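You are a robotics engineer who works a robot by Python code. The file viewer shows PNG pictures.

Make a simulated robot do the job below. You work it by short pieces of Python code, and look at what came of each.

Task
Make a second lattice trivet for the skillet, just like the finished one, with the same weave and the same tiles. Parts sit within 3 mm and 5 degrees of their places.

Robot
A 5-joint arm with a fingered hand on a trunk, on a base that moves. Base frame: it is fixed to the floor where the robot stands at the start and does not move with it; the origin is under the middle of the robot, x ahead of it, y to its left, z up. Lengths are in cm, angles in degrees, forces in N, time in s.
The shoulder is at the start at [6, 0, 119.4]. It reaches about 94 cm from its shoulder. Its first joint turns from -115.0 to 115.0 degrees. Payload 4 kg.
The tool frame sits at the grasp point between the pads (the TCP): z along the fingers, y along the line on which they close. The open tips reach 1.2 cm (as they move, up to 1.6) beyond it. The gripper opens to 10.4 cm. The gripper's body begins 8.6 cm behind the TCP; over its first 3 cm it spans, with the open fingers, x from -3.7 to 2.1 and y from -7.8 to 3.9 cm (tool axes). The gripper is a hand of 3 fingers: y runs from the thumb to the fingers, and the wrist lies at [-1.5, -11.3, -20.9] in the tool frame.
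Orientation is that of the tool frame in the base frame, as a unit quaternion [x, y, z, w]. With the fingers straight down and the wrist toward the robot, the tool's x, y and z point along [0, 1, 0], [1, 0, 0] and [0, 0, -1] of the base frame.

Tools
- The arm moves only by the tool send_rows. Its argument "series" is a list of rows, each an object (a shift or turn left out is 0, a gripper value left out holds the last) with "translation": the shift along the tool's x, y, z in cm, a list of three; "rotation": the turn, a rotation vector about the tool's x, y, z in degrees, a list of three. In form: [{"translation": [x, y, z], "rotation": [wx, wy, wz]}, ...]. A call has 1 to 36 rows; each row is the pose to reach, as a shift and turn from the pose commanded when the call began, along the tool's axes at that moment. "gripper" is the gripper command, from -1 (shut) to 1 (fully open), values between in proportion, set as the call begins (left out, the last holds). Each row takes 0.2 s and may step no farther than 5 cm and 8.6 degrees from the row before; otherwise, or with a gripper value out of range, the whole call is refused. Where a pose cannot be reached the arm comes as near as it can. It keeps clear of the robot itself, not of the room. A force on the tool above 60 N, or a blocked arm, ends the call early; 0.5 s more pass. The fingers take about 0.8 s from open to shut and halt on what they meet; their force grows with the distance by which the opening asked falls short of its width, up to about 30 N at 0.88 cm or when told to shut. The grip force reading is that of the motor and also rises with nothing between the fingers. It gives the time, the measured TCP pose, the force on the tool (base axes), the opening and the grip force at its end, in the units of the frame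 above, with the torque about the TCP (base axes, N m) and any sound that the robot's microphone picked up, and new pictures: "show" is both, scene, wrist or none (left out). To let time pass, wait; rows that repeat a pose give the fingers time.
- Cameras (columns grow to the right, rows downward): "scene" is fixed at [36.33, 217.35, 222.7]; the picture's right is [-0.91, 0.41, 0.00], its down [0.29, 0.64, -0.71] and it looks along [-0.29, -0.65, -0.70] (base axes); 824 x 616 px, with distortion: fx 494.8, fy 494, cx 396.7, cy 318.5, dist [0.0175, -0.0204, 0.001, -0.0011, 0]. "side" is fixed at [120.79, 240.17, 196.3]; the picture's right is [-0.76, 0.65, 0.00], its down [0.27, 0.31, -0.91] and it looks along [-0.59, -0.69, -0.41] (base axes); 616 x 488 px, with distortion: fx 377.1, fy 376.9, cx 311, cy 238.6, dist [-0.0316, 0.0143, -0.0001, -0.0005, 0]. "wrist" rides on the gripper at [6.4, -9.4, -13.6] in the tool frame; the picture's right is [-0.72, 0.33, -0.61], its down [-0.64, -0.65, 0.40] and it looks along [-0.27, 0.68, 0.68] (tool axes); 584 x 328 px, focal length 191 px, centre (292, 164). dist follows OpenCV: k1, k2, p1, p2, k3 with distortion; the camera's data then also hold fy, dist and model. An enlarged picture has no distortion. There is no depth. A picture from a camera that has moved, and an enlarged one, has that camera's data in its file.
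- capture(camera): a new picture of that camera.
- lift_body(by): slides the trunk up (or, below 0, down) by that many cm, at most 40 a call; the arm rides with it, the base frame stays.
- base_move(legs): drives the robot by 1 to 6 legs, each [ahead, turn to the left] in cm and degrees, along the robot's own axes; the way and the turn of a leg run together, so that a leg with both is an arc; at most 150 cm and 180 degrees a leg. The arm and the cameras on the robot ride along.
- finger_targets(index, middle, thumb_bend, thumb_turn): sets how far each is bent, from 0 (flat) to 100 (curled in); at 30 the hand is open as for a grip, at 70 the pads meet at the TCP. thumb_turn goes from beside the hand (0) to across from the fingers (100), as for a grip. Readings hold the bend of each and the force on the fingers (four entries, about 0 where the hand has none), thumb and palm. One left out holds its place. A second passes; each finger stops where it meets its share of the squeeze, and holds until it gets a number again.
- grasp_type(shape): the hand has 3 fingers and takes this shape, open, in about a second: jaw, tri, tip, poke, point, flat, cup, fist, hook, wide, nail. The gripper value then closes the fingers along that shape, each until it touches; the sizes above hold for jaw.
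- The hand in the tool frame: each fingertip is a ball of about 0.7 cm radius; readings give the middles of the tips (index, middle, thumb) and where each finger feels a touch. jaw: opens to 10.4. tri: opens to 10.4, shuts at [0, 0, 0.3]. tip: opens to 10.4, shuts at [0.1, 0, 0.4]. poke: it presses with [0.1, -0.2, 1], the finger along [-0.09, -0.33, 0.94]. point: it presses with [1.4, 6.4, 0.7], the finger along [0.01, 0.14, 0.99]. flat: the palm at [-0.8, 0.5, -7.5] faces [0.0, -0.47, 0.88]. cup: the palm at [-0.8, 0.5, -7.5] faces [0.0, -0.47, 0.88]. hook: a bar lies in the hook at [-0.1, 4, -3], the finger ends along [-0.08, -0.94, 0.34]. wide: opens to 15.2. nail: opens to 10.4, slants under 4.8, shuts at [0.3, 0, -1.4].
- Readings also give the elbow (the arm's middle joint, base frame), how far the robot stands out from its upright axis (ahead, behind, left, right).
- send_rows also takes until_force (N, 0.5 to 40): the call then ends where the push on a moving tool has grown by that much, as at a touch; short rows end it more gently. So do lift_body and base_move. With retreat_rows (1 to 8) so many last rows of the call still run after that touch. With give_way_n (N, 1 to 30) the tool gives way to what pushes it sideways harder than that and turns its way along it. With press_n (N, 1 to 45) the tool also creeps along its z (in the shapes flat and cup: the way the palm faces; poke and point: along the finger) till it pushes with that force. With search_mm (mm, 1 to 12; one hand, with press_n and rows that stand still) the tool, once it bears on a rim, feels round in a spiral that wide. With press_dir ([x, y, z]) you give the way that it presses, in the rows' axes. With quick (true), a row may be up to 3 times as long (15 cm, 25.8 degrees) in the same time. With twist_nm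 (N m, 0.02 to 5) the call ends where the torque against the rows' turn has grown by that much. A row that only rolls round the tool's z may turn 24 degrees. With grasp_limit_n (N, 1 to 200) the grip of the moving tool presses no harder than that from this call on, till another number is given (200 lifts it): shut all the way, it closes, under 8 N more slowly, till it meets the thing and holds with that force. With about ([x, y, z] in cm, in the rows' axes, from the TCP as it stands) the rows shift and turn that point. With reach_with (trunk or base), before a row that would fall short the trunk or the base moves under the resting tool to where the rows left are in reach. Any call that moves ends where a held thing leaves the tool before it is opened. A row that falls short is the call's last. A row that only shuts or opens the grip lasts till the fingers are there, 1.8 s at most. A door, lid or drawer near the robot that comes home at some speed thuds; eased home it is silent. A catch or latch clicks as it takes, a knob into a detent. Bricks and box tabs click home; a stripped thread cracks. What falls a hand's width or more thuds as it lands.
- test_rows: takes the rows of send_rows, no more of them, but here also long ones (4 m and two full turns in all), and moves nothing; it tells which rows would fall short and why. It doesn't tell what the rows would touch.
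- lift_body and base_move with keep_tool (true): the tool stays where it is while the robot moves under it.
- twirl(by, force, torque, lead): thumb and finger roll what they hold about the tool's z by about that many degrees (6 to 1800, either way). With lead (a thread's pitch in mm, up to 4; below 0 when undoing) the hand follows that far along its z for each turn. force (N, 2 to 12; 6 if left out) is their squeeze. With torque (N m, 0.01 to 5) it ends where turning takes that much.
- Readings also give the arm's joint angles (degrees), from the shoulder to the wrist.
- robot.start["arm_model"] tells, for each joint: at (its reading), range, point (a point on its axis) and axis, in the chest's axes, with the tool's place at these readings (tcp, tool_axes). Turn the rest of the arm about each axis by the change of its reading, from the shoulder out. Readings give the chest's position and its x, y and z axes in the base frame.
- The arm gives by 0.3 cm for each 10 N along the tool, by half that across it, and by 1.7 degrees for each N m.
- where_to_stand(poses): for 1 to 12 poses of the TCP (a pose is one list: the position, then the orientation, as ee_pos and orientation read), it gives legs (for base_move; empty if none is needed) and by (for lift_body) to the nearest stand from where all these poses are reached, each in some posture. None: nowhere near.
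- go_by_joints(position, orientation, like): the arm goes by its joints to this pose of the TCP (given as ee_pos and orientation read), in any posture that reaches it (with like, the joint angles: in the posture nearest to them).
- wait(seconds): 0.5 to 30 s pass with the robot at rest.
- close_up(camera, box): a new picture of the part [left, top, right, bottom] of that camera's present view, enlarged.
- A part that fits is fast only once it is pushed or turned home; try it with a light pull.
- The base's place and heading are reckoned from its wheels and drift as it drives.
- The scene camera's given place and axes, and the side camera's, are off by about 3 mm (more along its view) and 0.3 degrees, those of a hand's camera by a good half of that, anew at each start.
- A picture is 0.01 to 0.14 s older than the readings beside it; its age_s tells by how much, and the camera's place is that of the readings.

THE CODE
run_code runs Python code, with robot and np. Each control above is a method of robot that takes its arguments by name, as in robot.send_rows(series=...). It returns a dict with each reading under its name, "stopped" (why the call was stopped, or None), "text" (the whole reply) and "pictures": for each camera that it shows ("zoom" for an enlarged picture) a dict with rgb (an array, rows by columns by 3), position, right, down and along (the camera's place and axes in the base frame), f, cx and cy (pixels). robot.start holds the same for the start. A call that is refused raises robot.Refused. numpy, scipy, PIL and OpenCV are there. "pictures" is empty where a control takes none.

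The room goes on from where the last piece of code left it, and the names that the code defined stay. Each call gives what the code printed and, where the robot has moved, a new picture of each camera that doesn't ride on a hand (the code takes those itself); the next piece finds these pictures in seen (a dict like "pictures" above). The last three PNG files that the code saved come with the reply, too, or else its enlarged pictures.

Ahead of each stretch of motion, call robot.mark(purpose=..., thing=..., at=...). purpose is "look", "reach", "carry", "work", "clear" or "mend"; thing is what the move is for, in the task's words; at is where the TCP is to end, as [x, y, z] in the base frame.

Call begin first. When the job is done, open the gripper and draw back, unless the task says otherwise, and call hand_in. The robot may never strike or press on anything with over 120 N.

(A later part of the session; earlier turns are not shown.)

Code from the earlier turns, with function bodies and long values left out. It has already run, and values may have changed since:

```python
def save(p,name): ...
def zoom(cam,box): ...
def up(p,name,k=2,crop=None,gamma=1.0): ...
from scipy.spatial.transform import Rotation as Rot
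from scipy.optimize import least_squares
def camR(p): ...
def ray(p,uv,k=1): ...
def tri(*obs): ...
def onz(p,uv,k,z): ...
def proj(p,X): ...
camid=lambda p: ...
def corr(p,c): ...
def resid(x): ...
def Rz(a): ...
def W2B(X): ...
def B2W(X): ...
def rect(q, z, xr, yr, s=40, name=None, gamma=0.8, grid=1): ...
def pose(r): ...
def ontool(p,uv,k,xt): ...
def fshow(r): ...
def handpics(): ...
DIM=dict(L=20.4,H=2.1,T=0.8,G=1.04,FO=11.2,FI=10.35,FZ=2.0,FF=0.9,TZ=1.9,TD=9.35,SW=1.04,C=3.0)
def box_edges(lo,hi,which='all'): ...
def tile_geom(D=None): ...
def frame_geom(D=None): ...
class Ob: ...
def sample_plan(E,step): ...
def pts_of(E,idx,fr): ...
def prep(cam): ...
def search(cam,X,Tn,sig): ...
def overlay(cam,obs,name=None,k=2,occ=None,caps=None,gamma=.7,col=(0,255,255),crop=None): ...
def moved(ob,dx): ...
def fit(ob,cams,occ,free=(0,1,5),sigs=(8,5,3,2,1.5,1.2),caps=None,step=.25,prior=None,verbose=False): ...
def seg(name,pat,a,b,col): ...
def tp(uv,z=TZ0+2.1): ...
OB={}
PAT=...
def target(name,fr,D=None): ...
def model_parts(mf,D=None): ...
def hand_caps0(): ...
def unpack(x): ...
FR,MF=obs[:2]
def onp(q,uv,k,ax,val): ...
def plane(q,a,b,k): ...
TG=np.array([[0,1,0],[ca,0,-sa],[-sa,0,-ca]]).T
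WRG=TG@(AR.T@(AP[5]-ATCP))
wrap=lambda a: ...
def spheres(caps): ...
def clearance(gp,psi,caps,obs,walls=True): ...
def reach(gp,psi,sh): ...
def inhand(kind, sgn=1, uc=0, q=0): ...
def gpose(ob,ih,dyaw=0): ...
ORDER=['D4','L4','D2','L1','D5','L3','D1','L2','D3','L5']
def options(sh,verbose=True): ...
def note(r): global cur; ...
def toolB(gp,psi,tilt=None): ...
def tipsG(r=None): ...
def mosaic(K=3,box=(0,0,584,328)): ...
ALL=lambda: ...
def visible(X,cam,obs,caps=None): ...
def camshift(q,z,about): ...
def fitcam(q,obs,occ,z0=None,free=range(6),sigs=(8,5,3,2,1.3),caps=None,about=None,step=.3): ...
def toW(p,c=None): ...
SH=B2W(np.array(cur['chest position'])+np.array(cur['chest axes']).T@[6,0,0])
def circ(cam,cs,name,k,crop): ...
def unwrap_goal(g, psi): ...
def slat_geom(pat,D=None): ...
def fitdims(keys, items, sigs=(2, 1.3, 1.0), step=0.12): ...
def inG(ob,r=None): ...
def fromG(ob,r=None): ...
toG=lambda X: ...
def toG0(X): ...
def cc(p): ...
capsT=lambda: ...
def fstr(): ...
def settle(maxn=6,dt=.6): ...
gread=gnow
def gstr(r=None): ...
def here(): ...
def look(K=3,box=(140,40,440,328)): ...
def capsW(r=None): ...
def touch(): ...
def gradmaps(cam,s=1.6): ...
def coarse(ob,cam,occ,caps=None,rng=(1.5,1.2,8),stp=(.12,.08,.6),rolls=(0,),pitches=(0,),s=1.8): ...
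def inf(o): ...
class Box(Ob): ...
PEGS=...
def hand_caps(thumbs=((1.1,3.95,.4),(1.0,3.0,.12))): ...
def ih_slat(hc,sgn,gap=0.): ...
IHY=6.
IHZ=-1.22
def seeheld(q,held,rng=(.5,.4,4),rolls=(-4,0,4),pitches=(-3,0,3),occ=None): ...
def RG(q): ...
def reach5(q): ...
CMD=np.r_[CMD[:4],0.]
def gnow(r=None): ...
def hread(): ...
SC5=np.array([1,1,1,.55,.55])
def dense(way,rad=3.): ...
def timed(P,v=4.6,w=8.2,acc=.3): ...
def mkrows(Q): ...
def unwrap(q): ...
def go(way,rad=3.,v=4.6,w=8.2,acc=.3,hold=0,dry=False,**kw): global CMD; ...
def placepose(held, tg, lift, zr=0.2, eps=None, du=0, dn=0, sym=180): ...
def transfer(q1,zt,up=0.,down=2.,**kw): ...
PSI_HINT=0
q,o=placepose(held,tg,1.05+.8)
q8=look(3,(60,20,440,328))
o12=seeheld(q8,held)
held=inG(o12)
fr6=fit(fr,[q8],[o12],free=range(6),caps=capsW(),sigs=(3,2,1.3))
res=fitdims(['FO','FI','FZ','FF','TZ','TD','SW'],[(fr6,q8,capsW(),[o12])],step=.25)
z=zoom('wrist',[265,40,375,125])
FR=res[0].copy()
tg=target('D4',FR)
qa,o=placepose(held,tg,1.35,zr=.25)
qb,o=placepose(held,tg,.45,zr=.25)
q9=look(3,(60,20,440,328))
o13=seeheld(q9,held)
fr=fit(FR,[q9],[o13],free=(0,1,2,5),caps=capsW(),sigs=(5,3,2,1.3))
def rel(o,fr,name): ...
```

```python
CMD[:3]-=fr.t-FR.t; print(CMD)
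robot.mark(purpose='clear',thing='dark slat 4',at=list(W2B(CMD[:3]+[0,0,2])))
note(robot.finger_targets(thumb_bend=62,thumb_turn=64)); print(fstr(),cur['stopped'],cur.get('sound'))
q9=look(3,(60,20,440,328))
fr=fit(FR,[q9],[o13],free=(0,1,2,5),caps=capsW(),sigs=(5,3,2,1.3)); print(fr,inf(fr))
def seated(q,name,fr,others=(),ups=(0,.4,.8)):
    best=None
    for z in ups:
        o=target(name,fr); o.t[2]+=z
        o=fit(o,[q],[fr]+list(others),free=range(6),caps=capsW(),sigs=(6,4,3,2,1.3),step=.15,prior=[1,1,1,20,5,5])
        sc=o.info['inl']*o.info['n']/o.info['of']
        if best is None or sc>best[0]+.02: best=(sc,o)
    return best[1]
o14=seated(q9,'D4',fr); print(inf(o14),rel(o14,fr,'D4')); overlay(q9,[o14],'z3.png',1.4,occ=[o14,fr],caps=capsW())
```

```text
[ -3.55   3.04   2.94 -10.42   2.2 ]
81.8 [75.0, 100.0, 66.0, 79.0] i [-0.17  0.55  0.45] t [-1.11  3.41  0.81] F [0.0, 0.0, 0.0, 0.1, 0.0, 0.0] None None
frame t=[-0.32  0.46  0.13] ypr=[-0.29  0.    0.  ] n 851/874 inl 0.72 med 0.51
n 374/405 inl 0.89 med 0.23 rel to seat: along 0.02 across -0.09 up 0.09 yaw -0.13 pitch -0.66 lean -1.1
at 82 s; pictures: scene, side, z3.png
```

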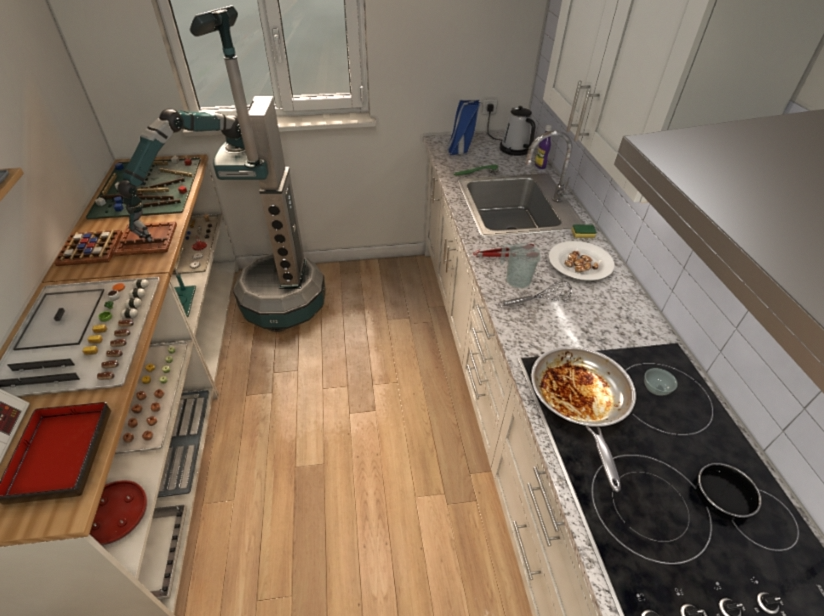

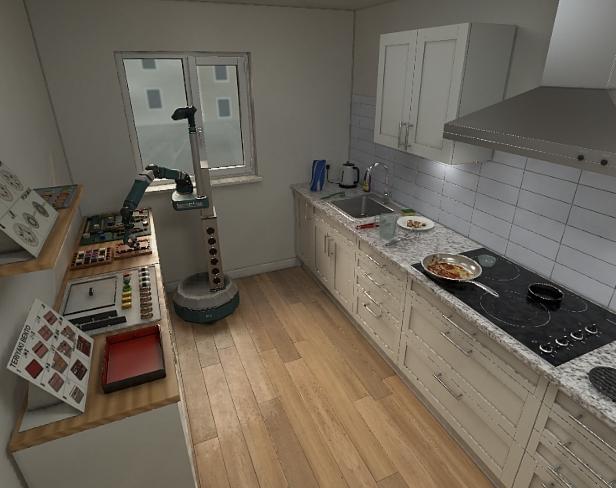

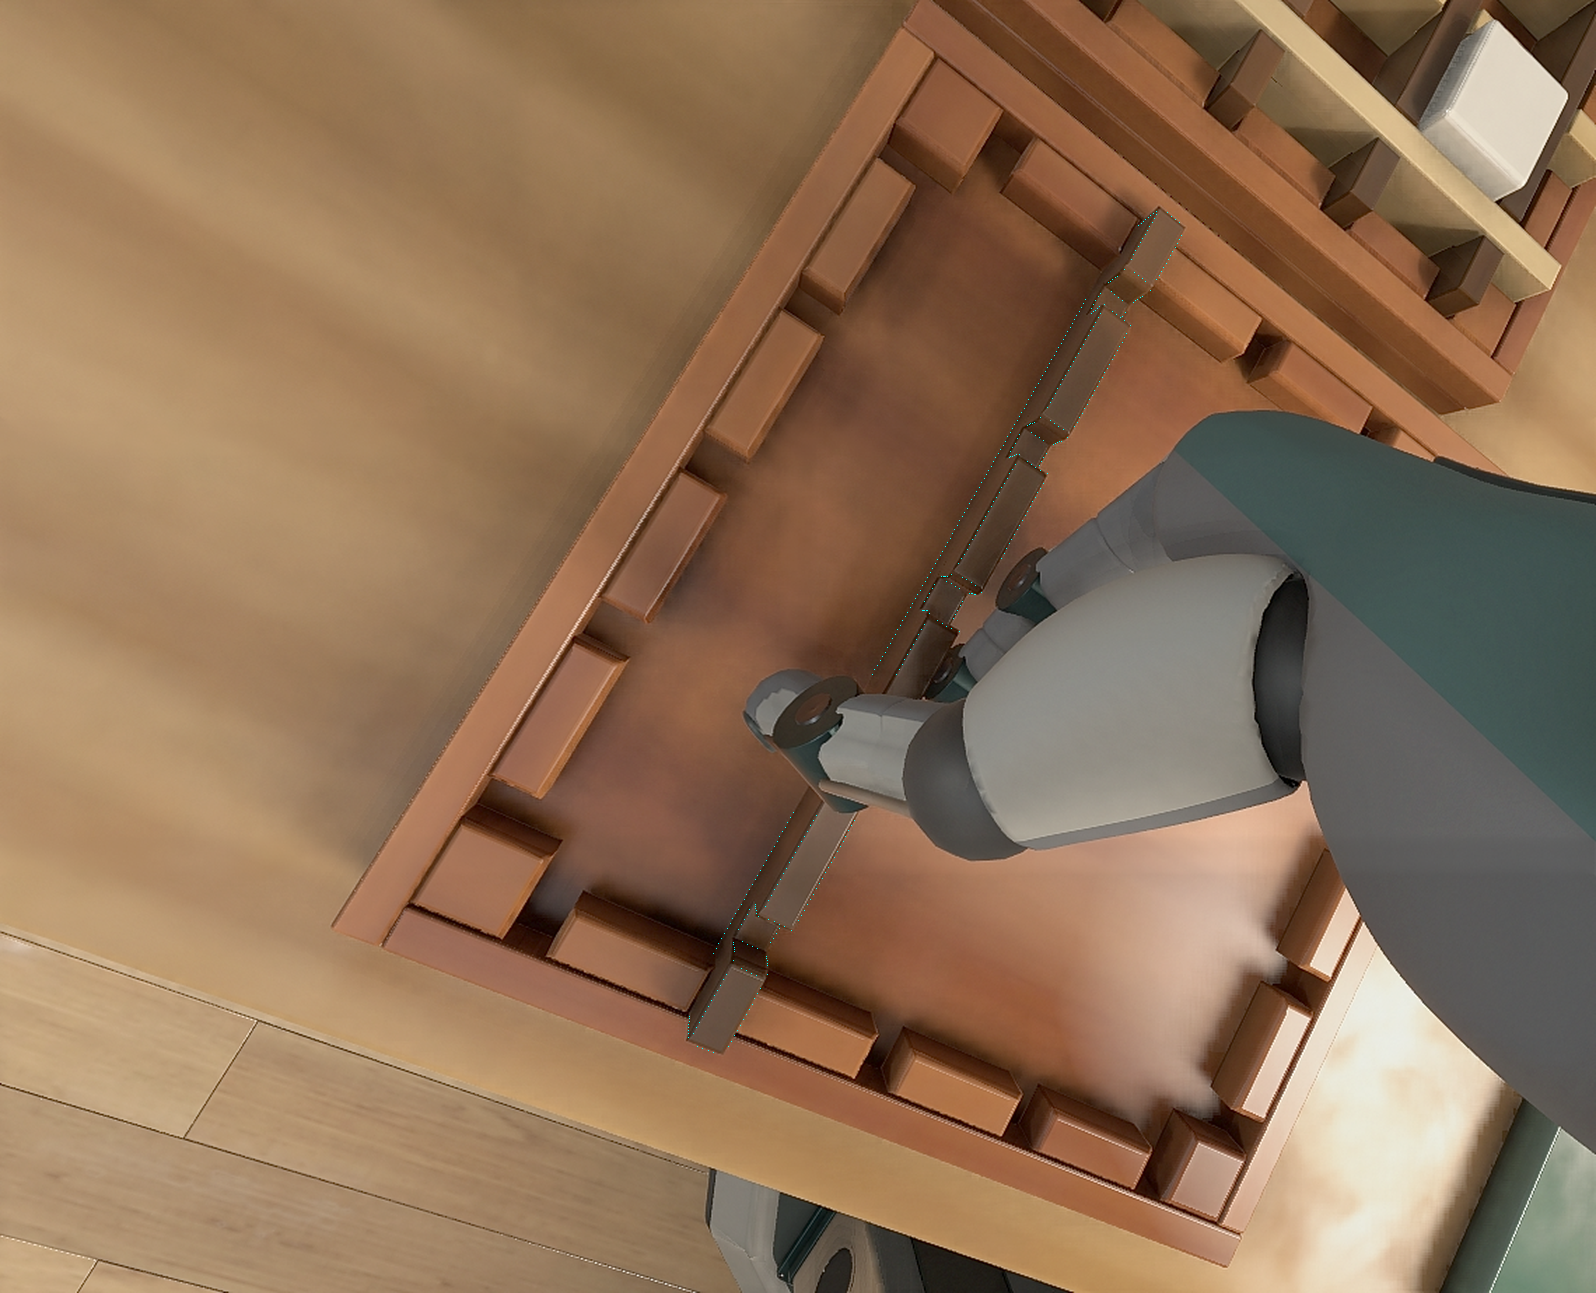

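```python
DIM.update(SW=.88,TC=.1,TCD=.25,TZ=2.03,FF=.93,TI=.1)
def frame_geom(D=None):
    D=D or DIM; FO,FI,FZ,FF,TZ,TD,S,TC,TCD,TI=D['FO'],D['FI'],D['FZ'],D['FF'],D['TZ'],D['TD'],D['SW']/2,D['TC'],D['TCD'],D['TI']
    E=box_edges([-FO,-FO,0],[FO,FO,FZ])+box_edges([-FI,-FI,FF],[FI,FI,FZ],'top')
    B=[([-FO,-FO,0],[FO,FO,FF]),([-FO,-FO,0],[-FI,FO,FZ]),([FI,-FO,0],[FO,FO,FZ]),([-FO,-FO,0],[FO,-FI,FZ]),([-FO,FI,0],[FO,FO,FZ])]
    for k in range(4):
        R=np.round(Rz(90*k)); T=[((a+S,a+4-S,TD),(a+S+TC,a+4-S-TC,TD+TI)) for a in (-8,-4,0,4)]+[((8+S,FI,8+S),(8+S+TC,FI,8+S+TC))]
        for j,((a,b,c),(a2,b2,c2)) in enumerate(T):
            es=[([a2,c2,TZ],[b2,c2,TZ]),([a2,c2,TZ],[a2,FI,TZ]),([a,c,FF],[b,c,FF]),([a,c,FF],[a,FI,FF]),([a,c,FF],[a,c,TZ-TCD]),([a,c,TZ-TCD],[b,c,TZ-TCD]),([a,c,TZ-TCD],[a,FI,TZ-TCD])]
            if j<4: es+=[([b2,c2,TZ],[b2,FI,TZ]),([b,c,FF],[b,FI,FF]),([b,c,FF],[b,c,TZ-TCD]),([b,c,TZ-TCD],[b,FI,TZ-TCD])]
            E+=[(R@np.array(p),R@np.array(q)) for p,q in es]
            for lo,hi in (([a,c,FF],[b,FI,TZ-TCD]),([a2,c2,FF],[b2,FI,TZ])):
                p,q=R@np.array(lo),R@np.array(hi); B.append((np.minimum(p,q),np.maximum(p,q)))
    return np.array(E,float),np.array(B,float)
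res=fitdims(['FO','FI','FZ','FF','TZ','TD','SW','TC','TCD','TI'],[(fr,q9,capsW(),[o14])],sigs=(2,1.3,1.,.8),step=.25); print(res)
fr=res[0]; o14=seated(q9,'D4',fr); print(inf(o14),rel(o14,fr,'D4'),o14)
overlay(q9,[fr,o14],'z3.png',3,caps=capsW(),crop=(650,1500,2400,2750))
```

```text
{'FO': 11.12, 'FI': 10.265, 'FZ': 2.126, 'FF': 1.001, 'TZ': 2.136, 'TD': 9.2, 'SW': 0.879, 'TC': 0.093, 'TCD': 0.203, 'TI': 0.139} 0.28230149700043594
[frame t=[-0.31  0.5   0.13] ypr=[-0.29  0.21 -0.03]]
n 331/348 inl 0.88 med 0.30 rel to seat: along 0.03 across -0.05 up -0.01 yaw -0.14 pitch -0.70 lean -1.0 D4 t=[-0.32  4.55  1.11] ypr=[179.56  -0.7   -0.97]
at 82 s; pictures: z3.png
```

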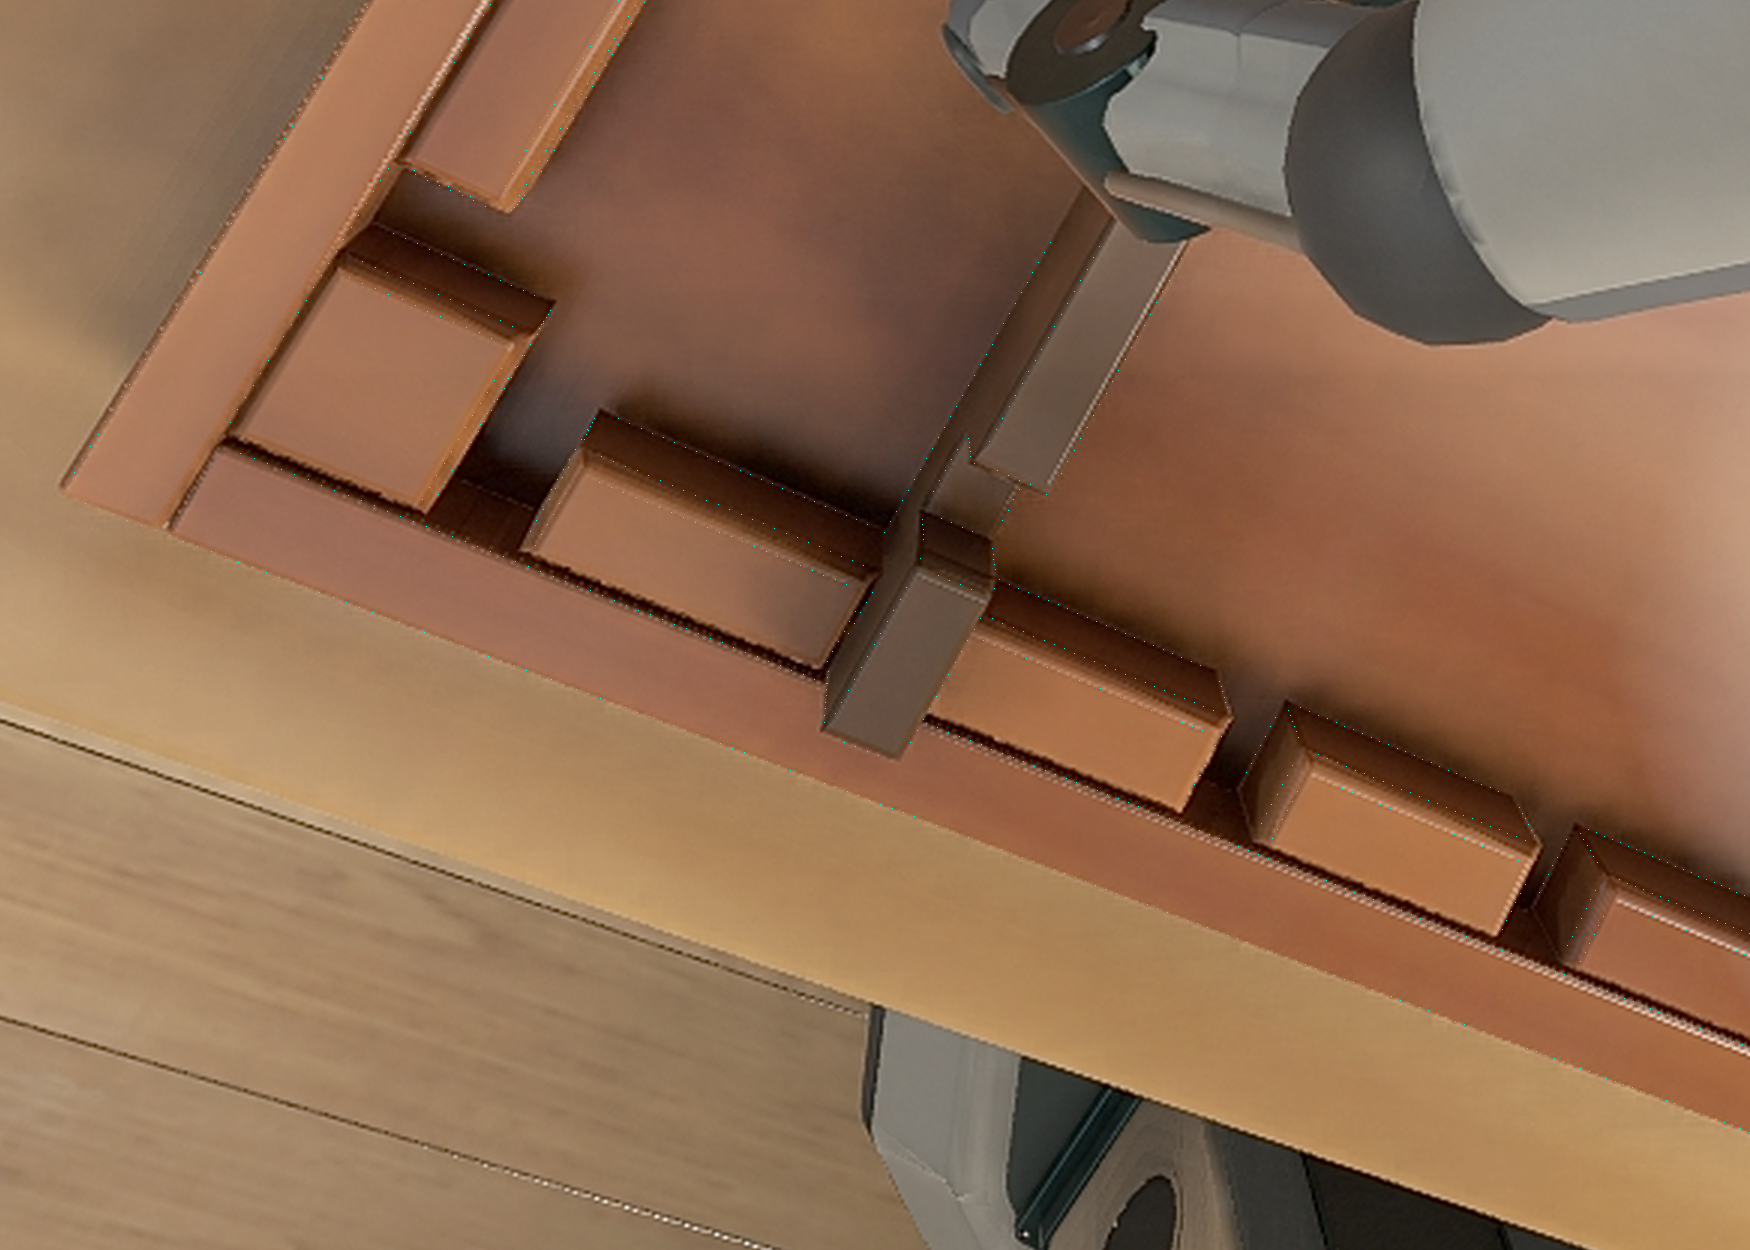

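```python
names=[k for k,v in globals().items() if callable(v) and getattr(v,'__module__',None) in (None,'__main__',__name__) and not k.startswith('_')]
for k,o in OB.items(): print(k,o.t.round(2),np.round(o.ypr(),1))
print(PEGS if len(PEGS)<6 else PEGS[:4],len(PEGS)); print(IHY,IHZ); print(cur['text'])
```

```text
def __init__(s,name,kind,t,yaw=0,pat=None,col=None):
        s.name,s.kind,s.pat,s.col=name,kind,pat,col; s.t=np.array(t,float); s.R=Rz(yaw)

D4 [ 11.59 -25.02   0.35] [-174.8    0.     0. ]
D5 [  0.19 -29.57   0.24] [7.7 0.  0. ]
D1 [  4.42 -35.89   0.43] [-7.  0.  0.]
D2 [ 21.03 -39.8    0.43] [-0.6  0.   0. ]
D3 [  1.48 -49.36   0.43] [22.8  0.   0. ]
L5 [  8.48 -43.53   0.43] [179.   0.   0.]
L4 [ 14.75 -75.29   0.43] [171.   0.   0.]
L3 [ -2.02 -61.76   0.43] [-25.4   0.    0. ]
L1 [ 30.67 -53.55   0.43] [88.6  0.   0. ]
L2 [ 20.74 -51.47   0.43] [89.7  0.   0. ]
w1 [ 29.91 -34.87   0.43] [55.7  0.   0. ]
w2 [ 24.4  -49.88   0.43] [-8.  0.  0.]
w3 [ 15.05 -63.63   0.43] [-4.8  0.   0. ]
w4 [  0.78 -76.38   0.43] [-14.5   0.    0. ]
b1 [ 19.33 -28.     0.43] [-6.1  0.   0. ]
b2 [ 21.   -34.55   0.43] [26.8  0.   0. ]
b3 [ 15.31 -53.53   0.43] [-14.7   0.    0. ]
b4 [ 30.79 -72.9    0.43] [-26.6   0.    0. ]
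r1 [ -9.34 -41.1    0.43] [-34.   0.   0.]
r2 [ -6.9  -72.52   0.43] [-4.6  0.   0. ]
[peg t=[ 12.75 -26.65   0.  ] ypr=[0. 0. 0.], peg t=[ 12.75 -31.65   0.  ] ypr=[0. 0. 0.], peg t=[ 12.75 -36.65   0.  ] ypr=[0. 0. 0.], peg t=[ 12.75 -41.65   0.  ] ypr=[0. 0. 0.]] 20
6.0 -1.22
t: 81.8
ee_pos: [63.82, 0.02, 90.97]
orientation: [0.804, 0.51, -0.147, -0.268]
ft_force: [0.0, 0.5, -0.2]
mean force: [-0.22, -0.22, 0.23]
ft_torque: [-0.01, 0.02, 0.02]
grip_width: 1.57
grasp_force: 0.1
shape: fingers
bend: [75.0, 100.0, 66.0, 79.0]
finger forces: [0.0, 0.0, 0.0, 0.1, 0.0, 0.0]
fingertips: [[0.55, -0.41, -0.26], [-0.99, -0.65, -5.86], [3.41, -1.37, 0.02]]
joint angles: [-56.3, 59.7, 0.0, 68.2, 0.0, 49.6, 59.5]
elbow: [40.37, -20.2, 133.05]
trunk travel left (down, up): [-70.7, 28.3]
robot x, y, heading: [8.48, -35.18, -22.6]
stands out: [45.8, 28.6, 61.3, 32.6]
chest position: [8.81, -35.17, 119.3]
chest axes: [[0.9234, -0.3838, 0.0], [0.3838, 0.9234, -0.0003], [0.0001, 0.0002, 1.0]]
at 82 s; pictures: none, as the robot has not moved
```

```python
FR=fr.copy(); FR.R=Rz(fr.yaw()); print(FR.t,FR.yaw(),FR.name)
D4ob=OB.pop('D4'); PL={'D4':target('D4',FR)}
ALL=lambda: [FR,MF]+model_parts(MF)+list(OB.values())+list(PL.values())
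qs=toW(zoom('scene',[82,145,212,235])); print(qs['rgb'].shape)
overlay(qs,list(OB.values()),'a.png',k=1.6,occ=ALL())
up(qs,'b.png',1.6,gamma=.7)
qf=toW(zoom('scene',[108,214,184,264])); up(qf,'c.png',1.6,gamma=.7)
```

```text
[-0.31  0.5   0.13] -0.29244441669772403 frame
(613, 824, 3)
at 82 s; pictures: a.png, b.png, c.png
```

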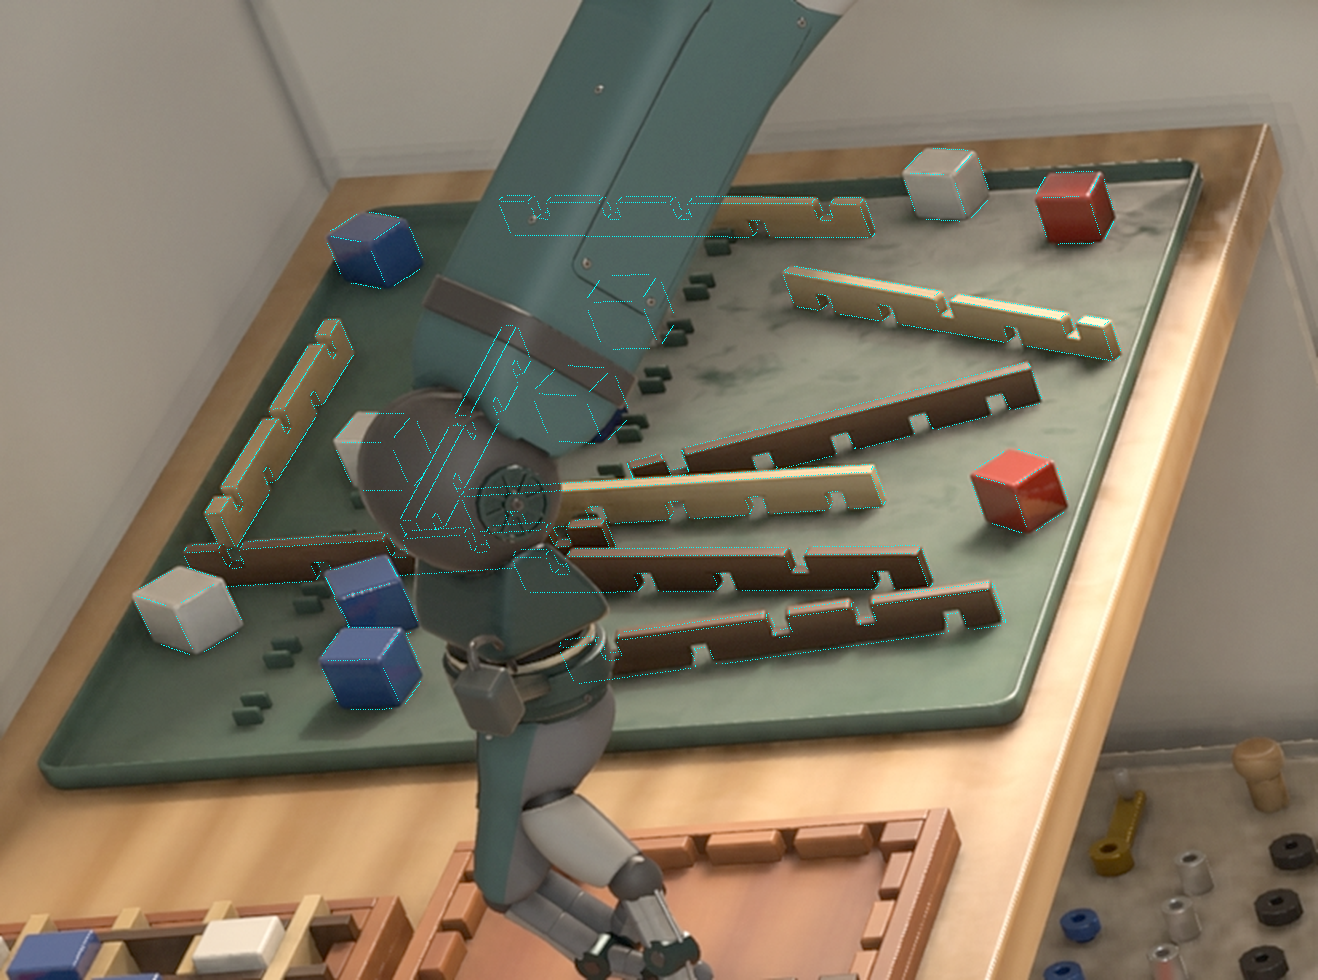

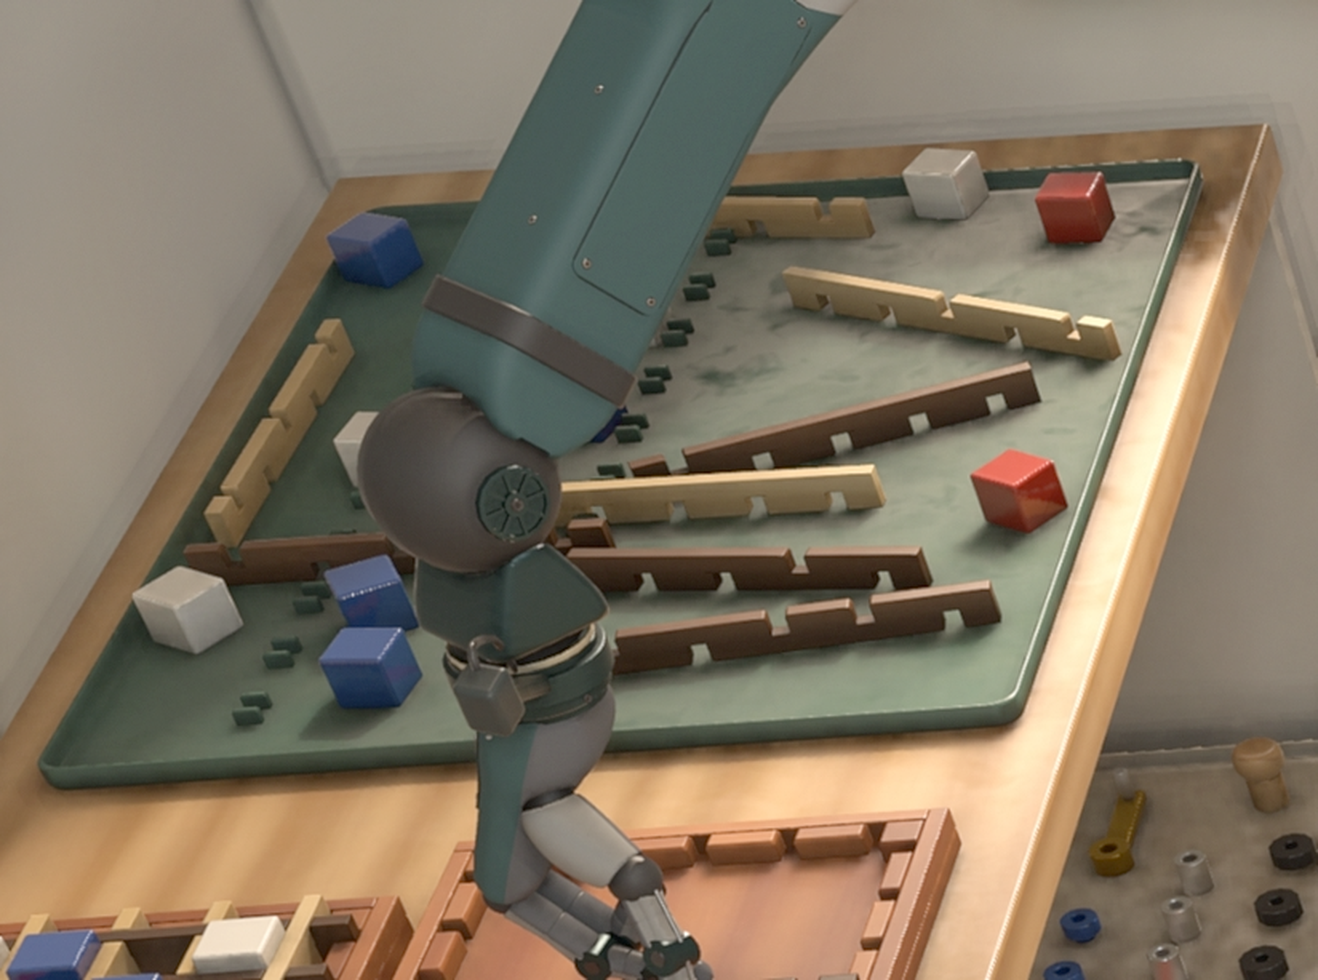

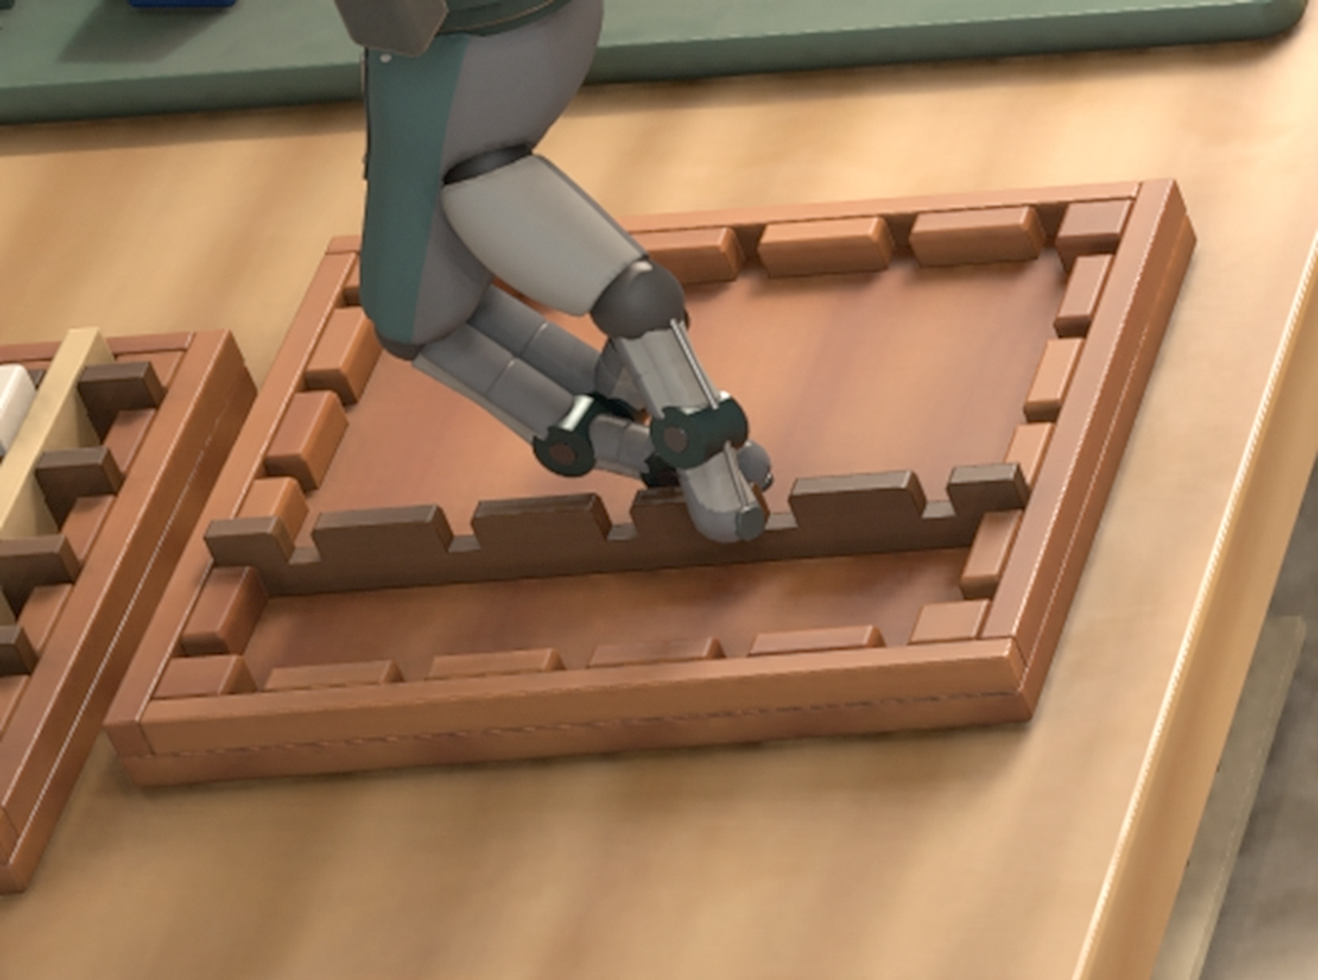

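```python
frs=fit(FR,[qf],[PL['D4']],free=(0,1,2,5),caps=capsW(),sigs=(8,5,3,2,1.3),step=.15); print(frs.t,frs.ypr(),inf(frs))
o=seated(qf,'D4',frs); print(rel(o,frs,'D4'),inf(o))
overlay(qf,[frs,target('D4',frs)],'a.png',k=1.6,caps=capsW())
IHY=9.
def options(name,others=None):
    ob=OB[name]; obs=[o for k,o in OB.items() if k!=name]+PEGS
    tg=target(name,FR); sym=PAT[name]==PAT[name][::-1]
    for sgn in (1,-1):
        for hc in (-1.25,.75,2.75):
            g,psi=gpose(ob,ih_slat(hc,sgn,.06)); r,ro,az=reach5(np.r_[g,psi,0]); c=clearance(g,psi,hand_caps(((1.1,4.2,.4),(1.0,3.0,.12))),obs)
            s=''
            for fl in ((0,180) if sym else (0,)):
                g2,psi2=gpose(tg,ih_slat(hc,sgn,0),fl); r2,ro2,az2=reach5(np.r_[g2,psi2,0]); s+=' | place psi %.0f r %.0f roll %.0f'%(psi2,r2,ro2)
            print(name,sgn,hc,'psi %.0f r %.1f roll %.0f clear %.2f %s'%(psi,r,ro,c[0],c[1]),s)
for n in ORDER[1:]: options(n)
```

```text
[-0.41  0.72  0.32] [-0.48  0.    0.  ] n 1975/2280 inl 0.78 med 0.52
rel to seat: along -0.49 across 1.23 up -0.81 yaw 0.69 pitch 0.50 lean -0.5 n 322/327 inl 0.95 med 0.21
L4 1 -1.25 psi 162 r 58.2 roll 173 clear 0.46 peg  | place psi 81 r 66 roll -29
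L4 1 0.75 psi 162 r 60.1 roll 173 clear 0.75 peg  | place psi 81 r 64 roll -30
L4 1 2.75 psi 162 r 62.1 roll 174 clear 1.08 peg  | place psi 81 r 63 roll -32
L4 -1 -1.25 psi -18 r 68.6 roll -11 clear 3.62 peg  | place psi -99 r 54 roll 151
L4 -1 0.75 psi -18 r 66.7 roll -12 clear 1.77 peg  | place psi -99 r 56 roll 153
L4 -1 2.75 psi -18 r 64.8 roll -13 clear 0.09 peg  | place psi -99 r 58 roll 154
D2 1 -1.25 psi -10 r 66.8 roll 12 clear 0.02 peg  | place psi 171 r 60 roll -119
D2 1 0.75 psi -10 r 64.8 roll 12 clear -0.54 L2  | place psi 171 r 61 roll -120
D2 1 2.75 psi -10 r 62.8 roll 12 clear -0.67 L2  | place psi 171 r 62 roll -122
D2 -1 -1.25 psi 170 r 59.4 roll -160 clear 0.57 L5  | place psi -9 r 60 roll 50
D2 -1 0.75 psi 170 r 61.4 roll -161 clear -0.79 L2  | place psi -9 r 58 roll 51
D2 -1 2.75 psi 170 r 63.3 roll -161 clear -0.85 b2  | place psi -9 r 57 roll 53
L1 1 -1.25 psi 80 r 76.2 roll -82 clear -0.51 wall  | place psi 81 r 74 roll -37 | place psi -99 r 62 roll 143
L1 1 0.75 psi 80 r 76.3 roll -83 clear -0.46 wall  | place psi 81 r 72 roll -38 | place psi -99 r 64 roll 144
L1 1 2.75 psi 80 r 76.4 roll -85 clear -0.41 wall  | place psi 81 r 71 roll -39 | place psi -99 r 65 roll 145
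L1 -1 -1.25 psi -100 r 69.2 roll 91 clear 1.58 peg  | place psi -99 r 62 roll 143 | place psi 81 r 74 roll -37
L1 -1 0.75 psi -100 r 68.9 roll 93 clear 1.54 wall  | place psi -99 r 64 roll 144 | place psi 81 r 72 roll -38
L1 -1 2.75 psi -100 r 68.8 roll 94 clear 1.49 wall  | place psi -99 r 65 roll 145 | place psi 81 r 71 roll -39
D5 1 -1.25 psi -1 r 48.6 roll 18 clear 2.17 D1  | place psi 171 r 69 roll -113
D5 1 0.75 psi -1 r 46.6 roll 18 clear 1.67 D1  | place psi 171 r 71 roll -114
D5 1 2.75 psi -1 r 44.6 roll 18 clear 1.23 D1  | place psi 171 r 72 roll -116
D5 -1 -1.25 psi 179 r 42.4 roll -150 clear 1.78 D1  | place psi -9 r 68 roll 58
D5 -1 0.75 psi 179 r 44.2 roll -151 clear 2.30 D1  | place psi -9 r 67 roll 59
D5 -1 2.75 psi 179 r 46.1 roll -152 clear 2.81 D1  | place psi -9 r 66 roll 60
L3 1 -1.25 psi -34 r 46.7 roll 8 clear 4.97 L4  | place psi 81 r 68 roll -32
L3 1 0.75 psi -34 r 44.7 roll 8 clear 5.55 r2  | place psi 81 r 67 roll -33
L3 1 2.75 psi -34 r 42.7 roll 8 clear 5.29 r2  | place psi 81 r 65 roll -34
L3 -1 -1.25 psi 146 r 38.9 roll -161 clear 2.49 D3  | place psi -99 r 57 roll 148
L3 -1 0.75 psi 146 r 40.9 roll -161 clear 3.50 D3  | place psi -99 r 58 roll 150
L3 -1 2.75 psi 146 r 42.9 roll -162 clear 4.53 D3  | place psi -99 r 60 roll 151
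D1 1 -1.25 psi -16 r 50.2 roll 23 clear 0.96 D2  | place psi 171 r 57 roll -121
D1 1 0.75 psi -16 r 48.3 roll 24 clear 2.20 D2  | place psi 171 r 58 roll -123
D1 1 2.75 psi -16 r 46.3 roll 24 clear 2.78 L5  | place psi 171 r 59 roll -124
D1 -1 -1.25 psi 164 r 44.9 roll -145 clear 1.31 D5  | place psi -9 r 57 roll 47
D1 -1 0.75 psi 164 r 46.8 roll -146 clear 1.73 D5  | place psi -9 r 56 roll 48
D1 -1 2.75 psi 164 r 48.6 roll -147 clear 2.18 D5  | place psi -9 r 54 roll 50
L2 1 -1.25 psi 81 r 66.2 roll -81 clear -0.00 w2  | place psi 81 r 71 roll -34 | place psi -99 r 60 roll 145
L2 1 0.75 psi 81 r 66.2 roll -83 clear -0.90 w2  | place psi 81 r 69 roll -36 | place psi -99 r 61 roll 147
L2 1 2.75 psi 81 r 66.3 roll -85 clear -0.87 w2  | place psi 81 r 68 roll -37 | place psi -99 r 63 roll 148
L2 -1 -1.25 psi -99 r 59.2 roll 90 clear -0.03 b3  | place psi -99 r 60 roll 145 | place psi 81 r 71 roll -34
L2 -1 0.75 psi -99 r 58.9 roll 92 clear -0.53 b3  | place psi -99 r 61 roll 147 | place psi 81 r 69 roll -36
L2 -1 2.75 psi -99 r 58.7 roll 94 clear -0.80 w2  | place psi -99 r 63 roll 148 | place psi 81 r 68 roll -37
D3 1 -1.25 psi 14 r 48.8 roll -20 clear 1.68 L5  | place psi 171 r 63 roll -117
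D3 1 0.75 psi 14 r 47.0 roll -21 clear 2.49 L5  | place psi 171 r 64 roll -118
D3 1 2.75 psi 14 r 45.3 roll -22 clear 3.31 L5  | place psi 171 r 65 roll -120
D3 -1 -1.25 psi -166 r 37.9 roll 165 clear 3.60 L5  | place psi -9 r 63 roll 53
D3 -1 0.75 psi -166 r 39.7 roll 166 clear 2.38 L5  | place psi -9 r 61 roll 54
D3 -1 2.75 psi -166 r 41.6 roll 167 clear 1.59 L5  | place psi -9 r 60 roll 56
L5 1 -1.25 psi 170 r 46.5 roll -162 clear 0.58 D3  | place psi 81 r 63 roll -26 | place psi -99 r 52 roll 155
L5 1 0.75 psi 170 r 48.5 roll -162 clear -0.23 D3  | place psi 81 r 62 roll -28 | place psi -99 r 54 roll 156
L5 1 2.75 psi 170 r 50.5 roll -162 clear -0.80 D3  | place psi 81 r 60 roll -29 | place psi -99 r 55 roll 157
L5 -1 -1.25 psi -10 r 54.3 roll 9 clear -0.51 D3  | place psi -99 r 52 roll 155 | place psi 81 r 63 roll -26
L5 -1 0.75 psi -10 r 52.3 roll 9 clear -0.57 D3  | place psi -99 r 54 roll 156 | place psi 81 r 62 roll -28
L5 -1 2.75 psi -10 r 50.3 roll 9 clear -0.23 D3  | place psi -99 r 55 roll 157 | place psi 81 r 60 roll -29
at 82 s; pictures: a.png
```

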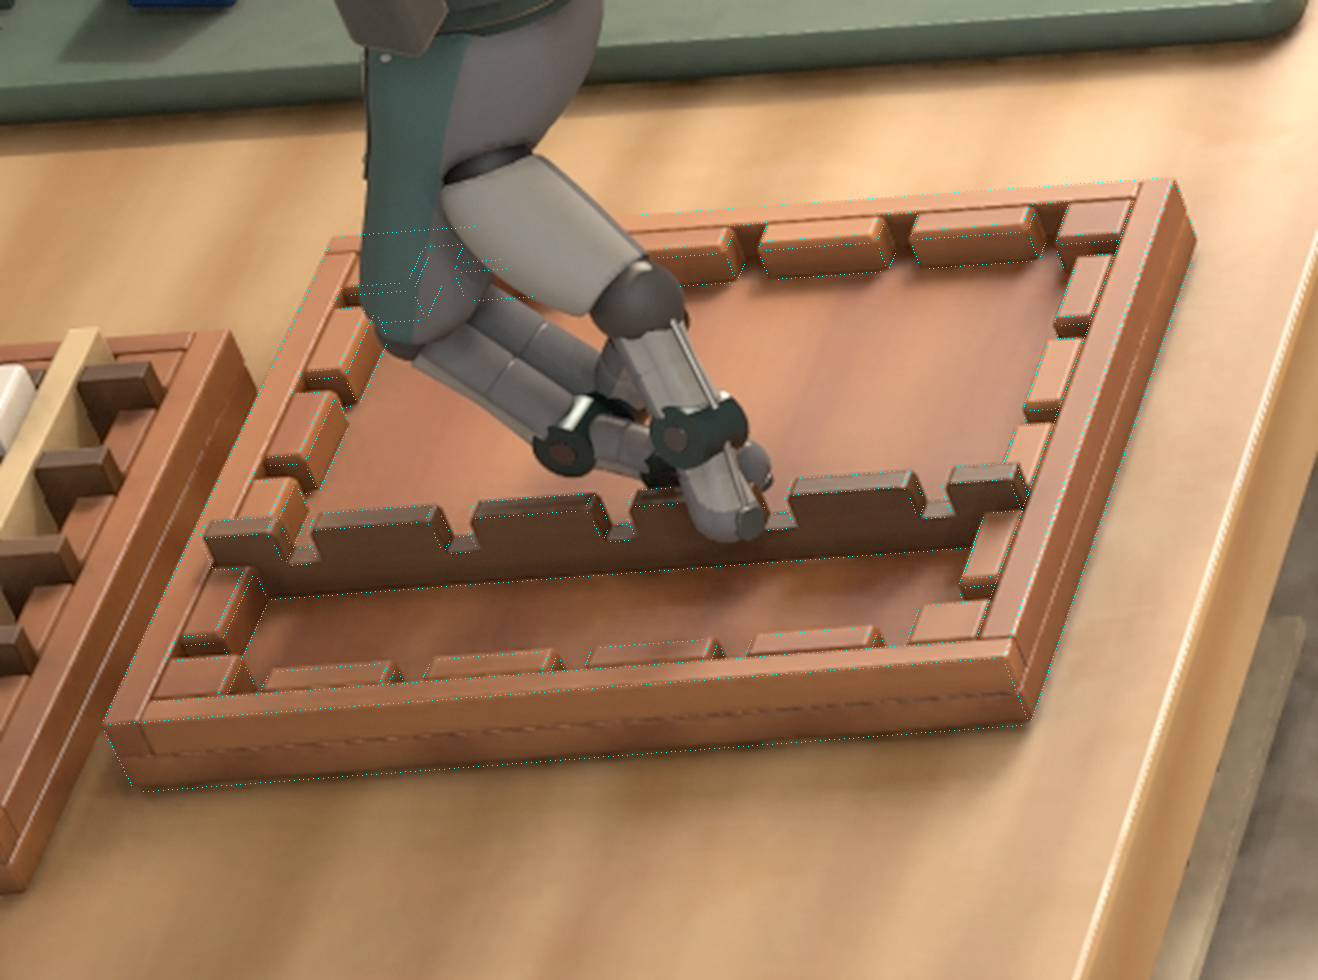

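```python
z1=zoom('scene',[20,20,420,320]); up(z1,'a.png',1.3,gamma=.8)
z2=zoom('side',[60,60,400,330]); up(z2,'b.png',1.6,gamma=.8)
```

```text
at 82 s; pictures: a.png, b.png
```

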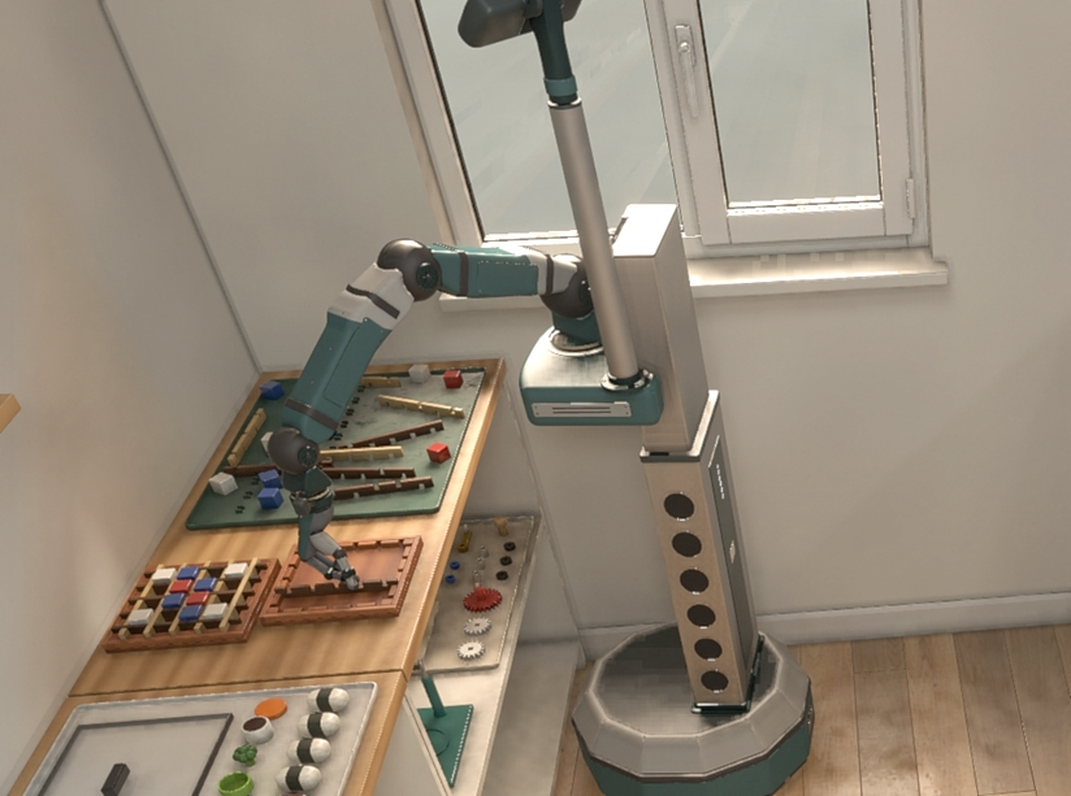

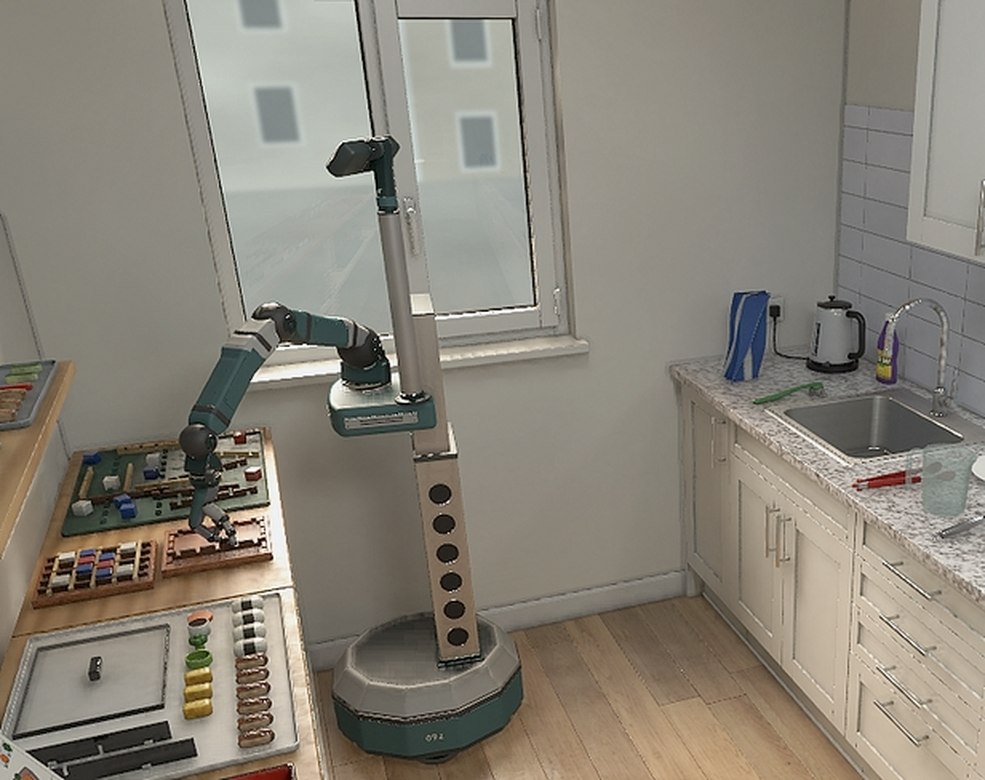

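```python
a=toW(zoom('scene',[165,100,225,145])); b=toW(zoom('side',[130,165,190,212])); up(a,'a.png',1,gamma=.8); up(b,'b.png',1,gamma=.8)
print(a['rgb'].shape,b['rgb'].shape)
```

```text
(613, 824, 3) (488, 616, 3)
at 82 s; pictures: a.png, b.png
```

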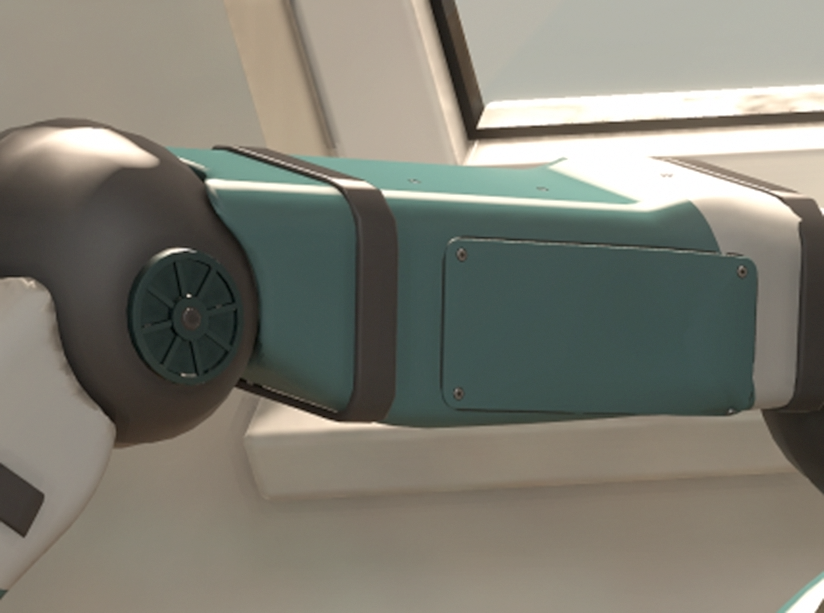

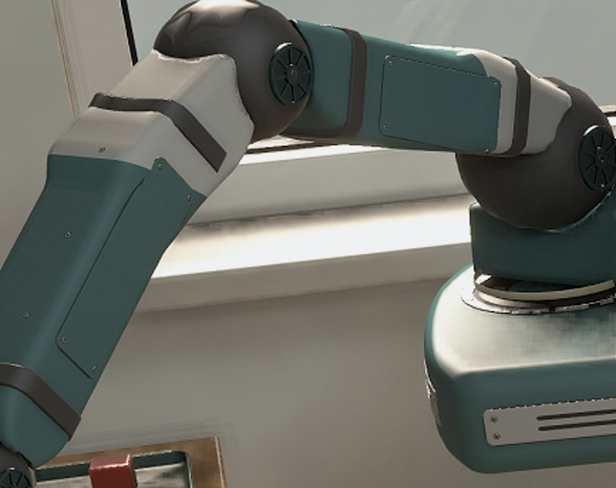

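```python
A=toW(z1); B=toW(z2)
X,e=tri((A,(948,265),1.3),(B,(588,344),1.6)); print(X,e)
o,d=ray(a,(247,440)); print(o+d*(X[1]-o[1])/d[1], onz(a,(247,440),1,X[2]))
o,d=ray(a,(265,497)); print(o+d*(X[1]-o[1])/d[1])
```

```text
[-116.25  -88.64   13.25] [0.36 0.36]
[ -4.45 -88.64  12.32] [ -5.12 -86.4   13.25]
[ -4.45 -88.64   9.83]
at 82 s; pictures: none, as the robot has not moved
```

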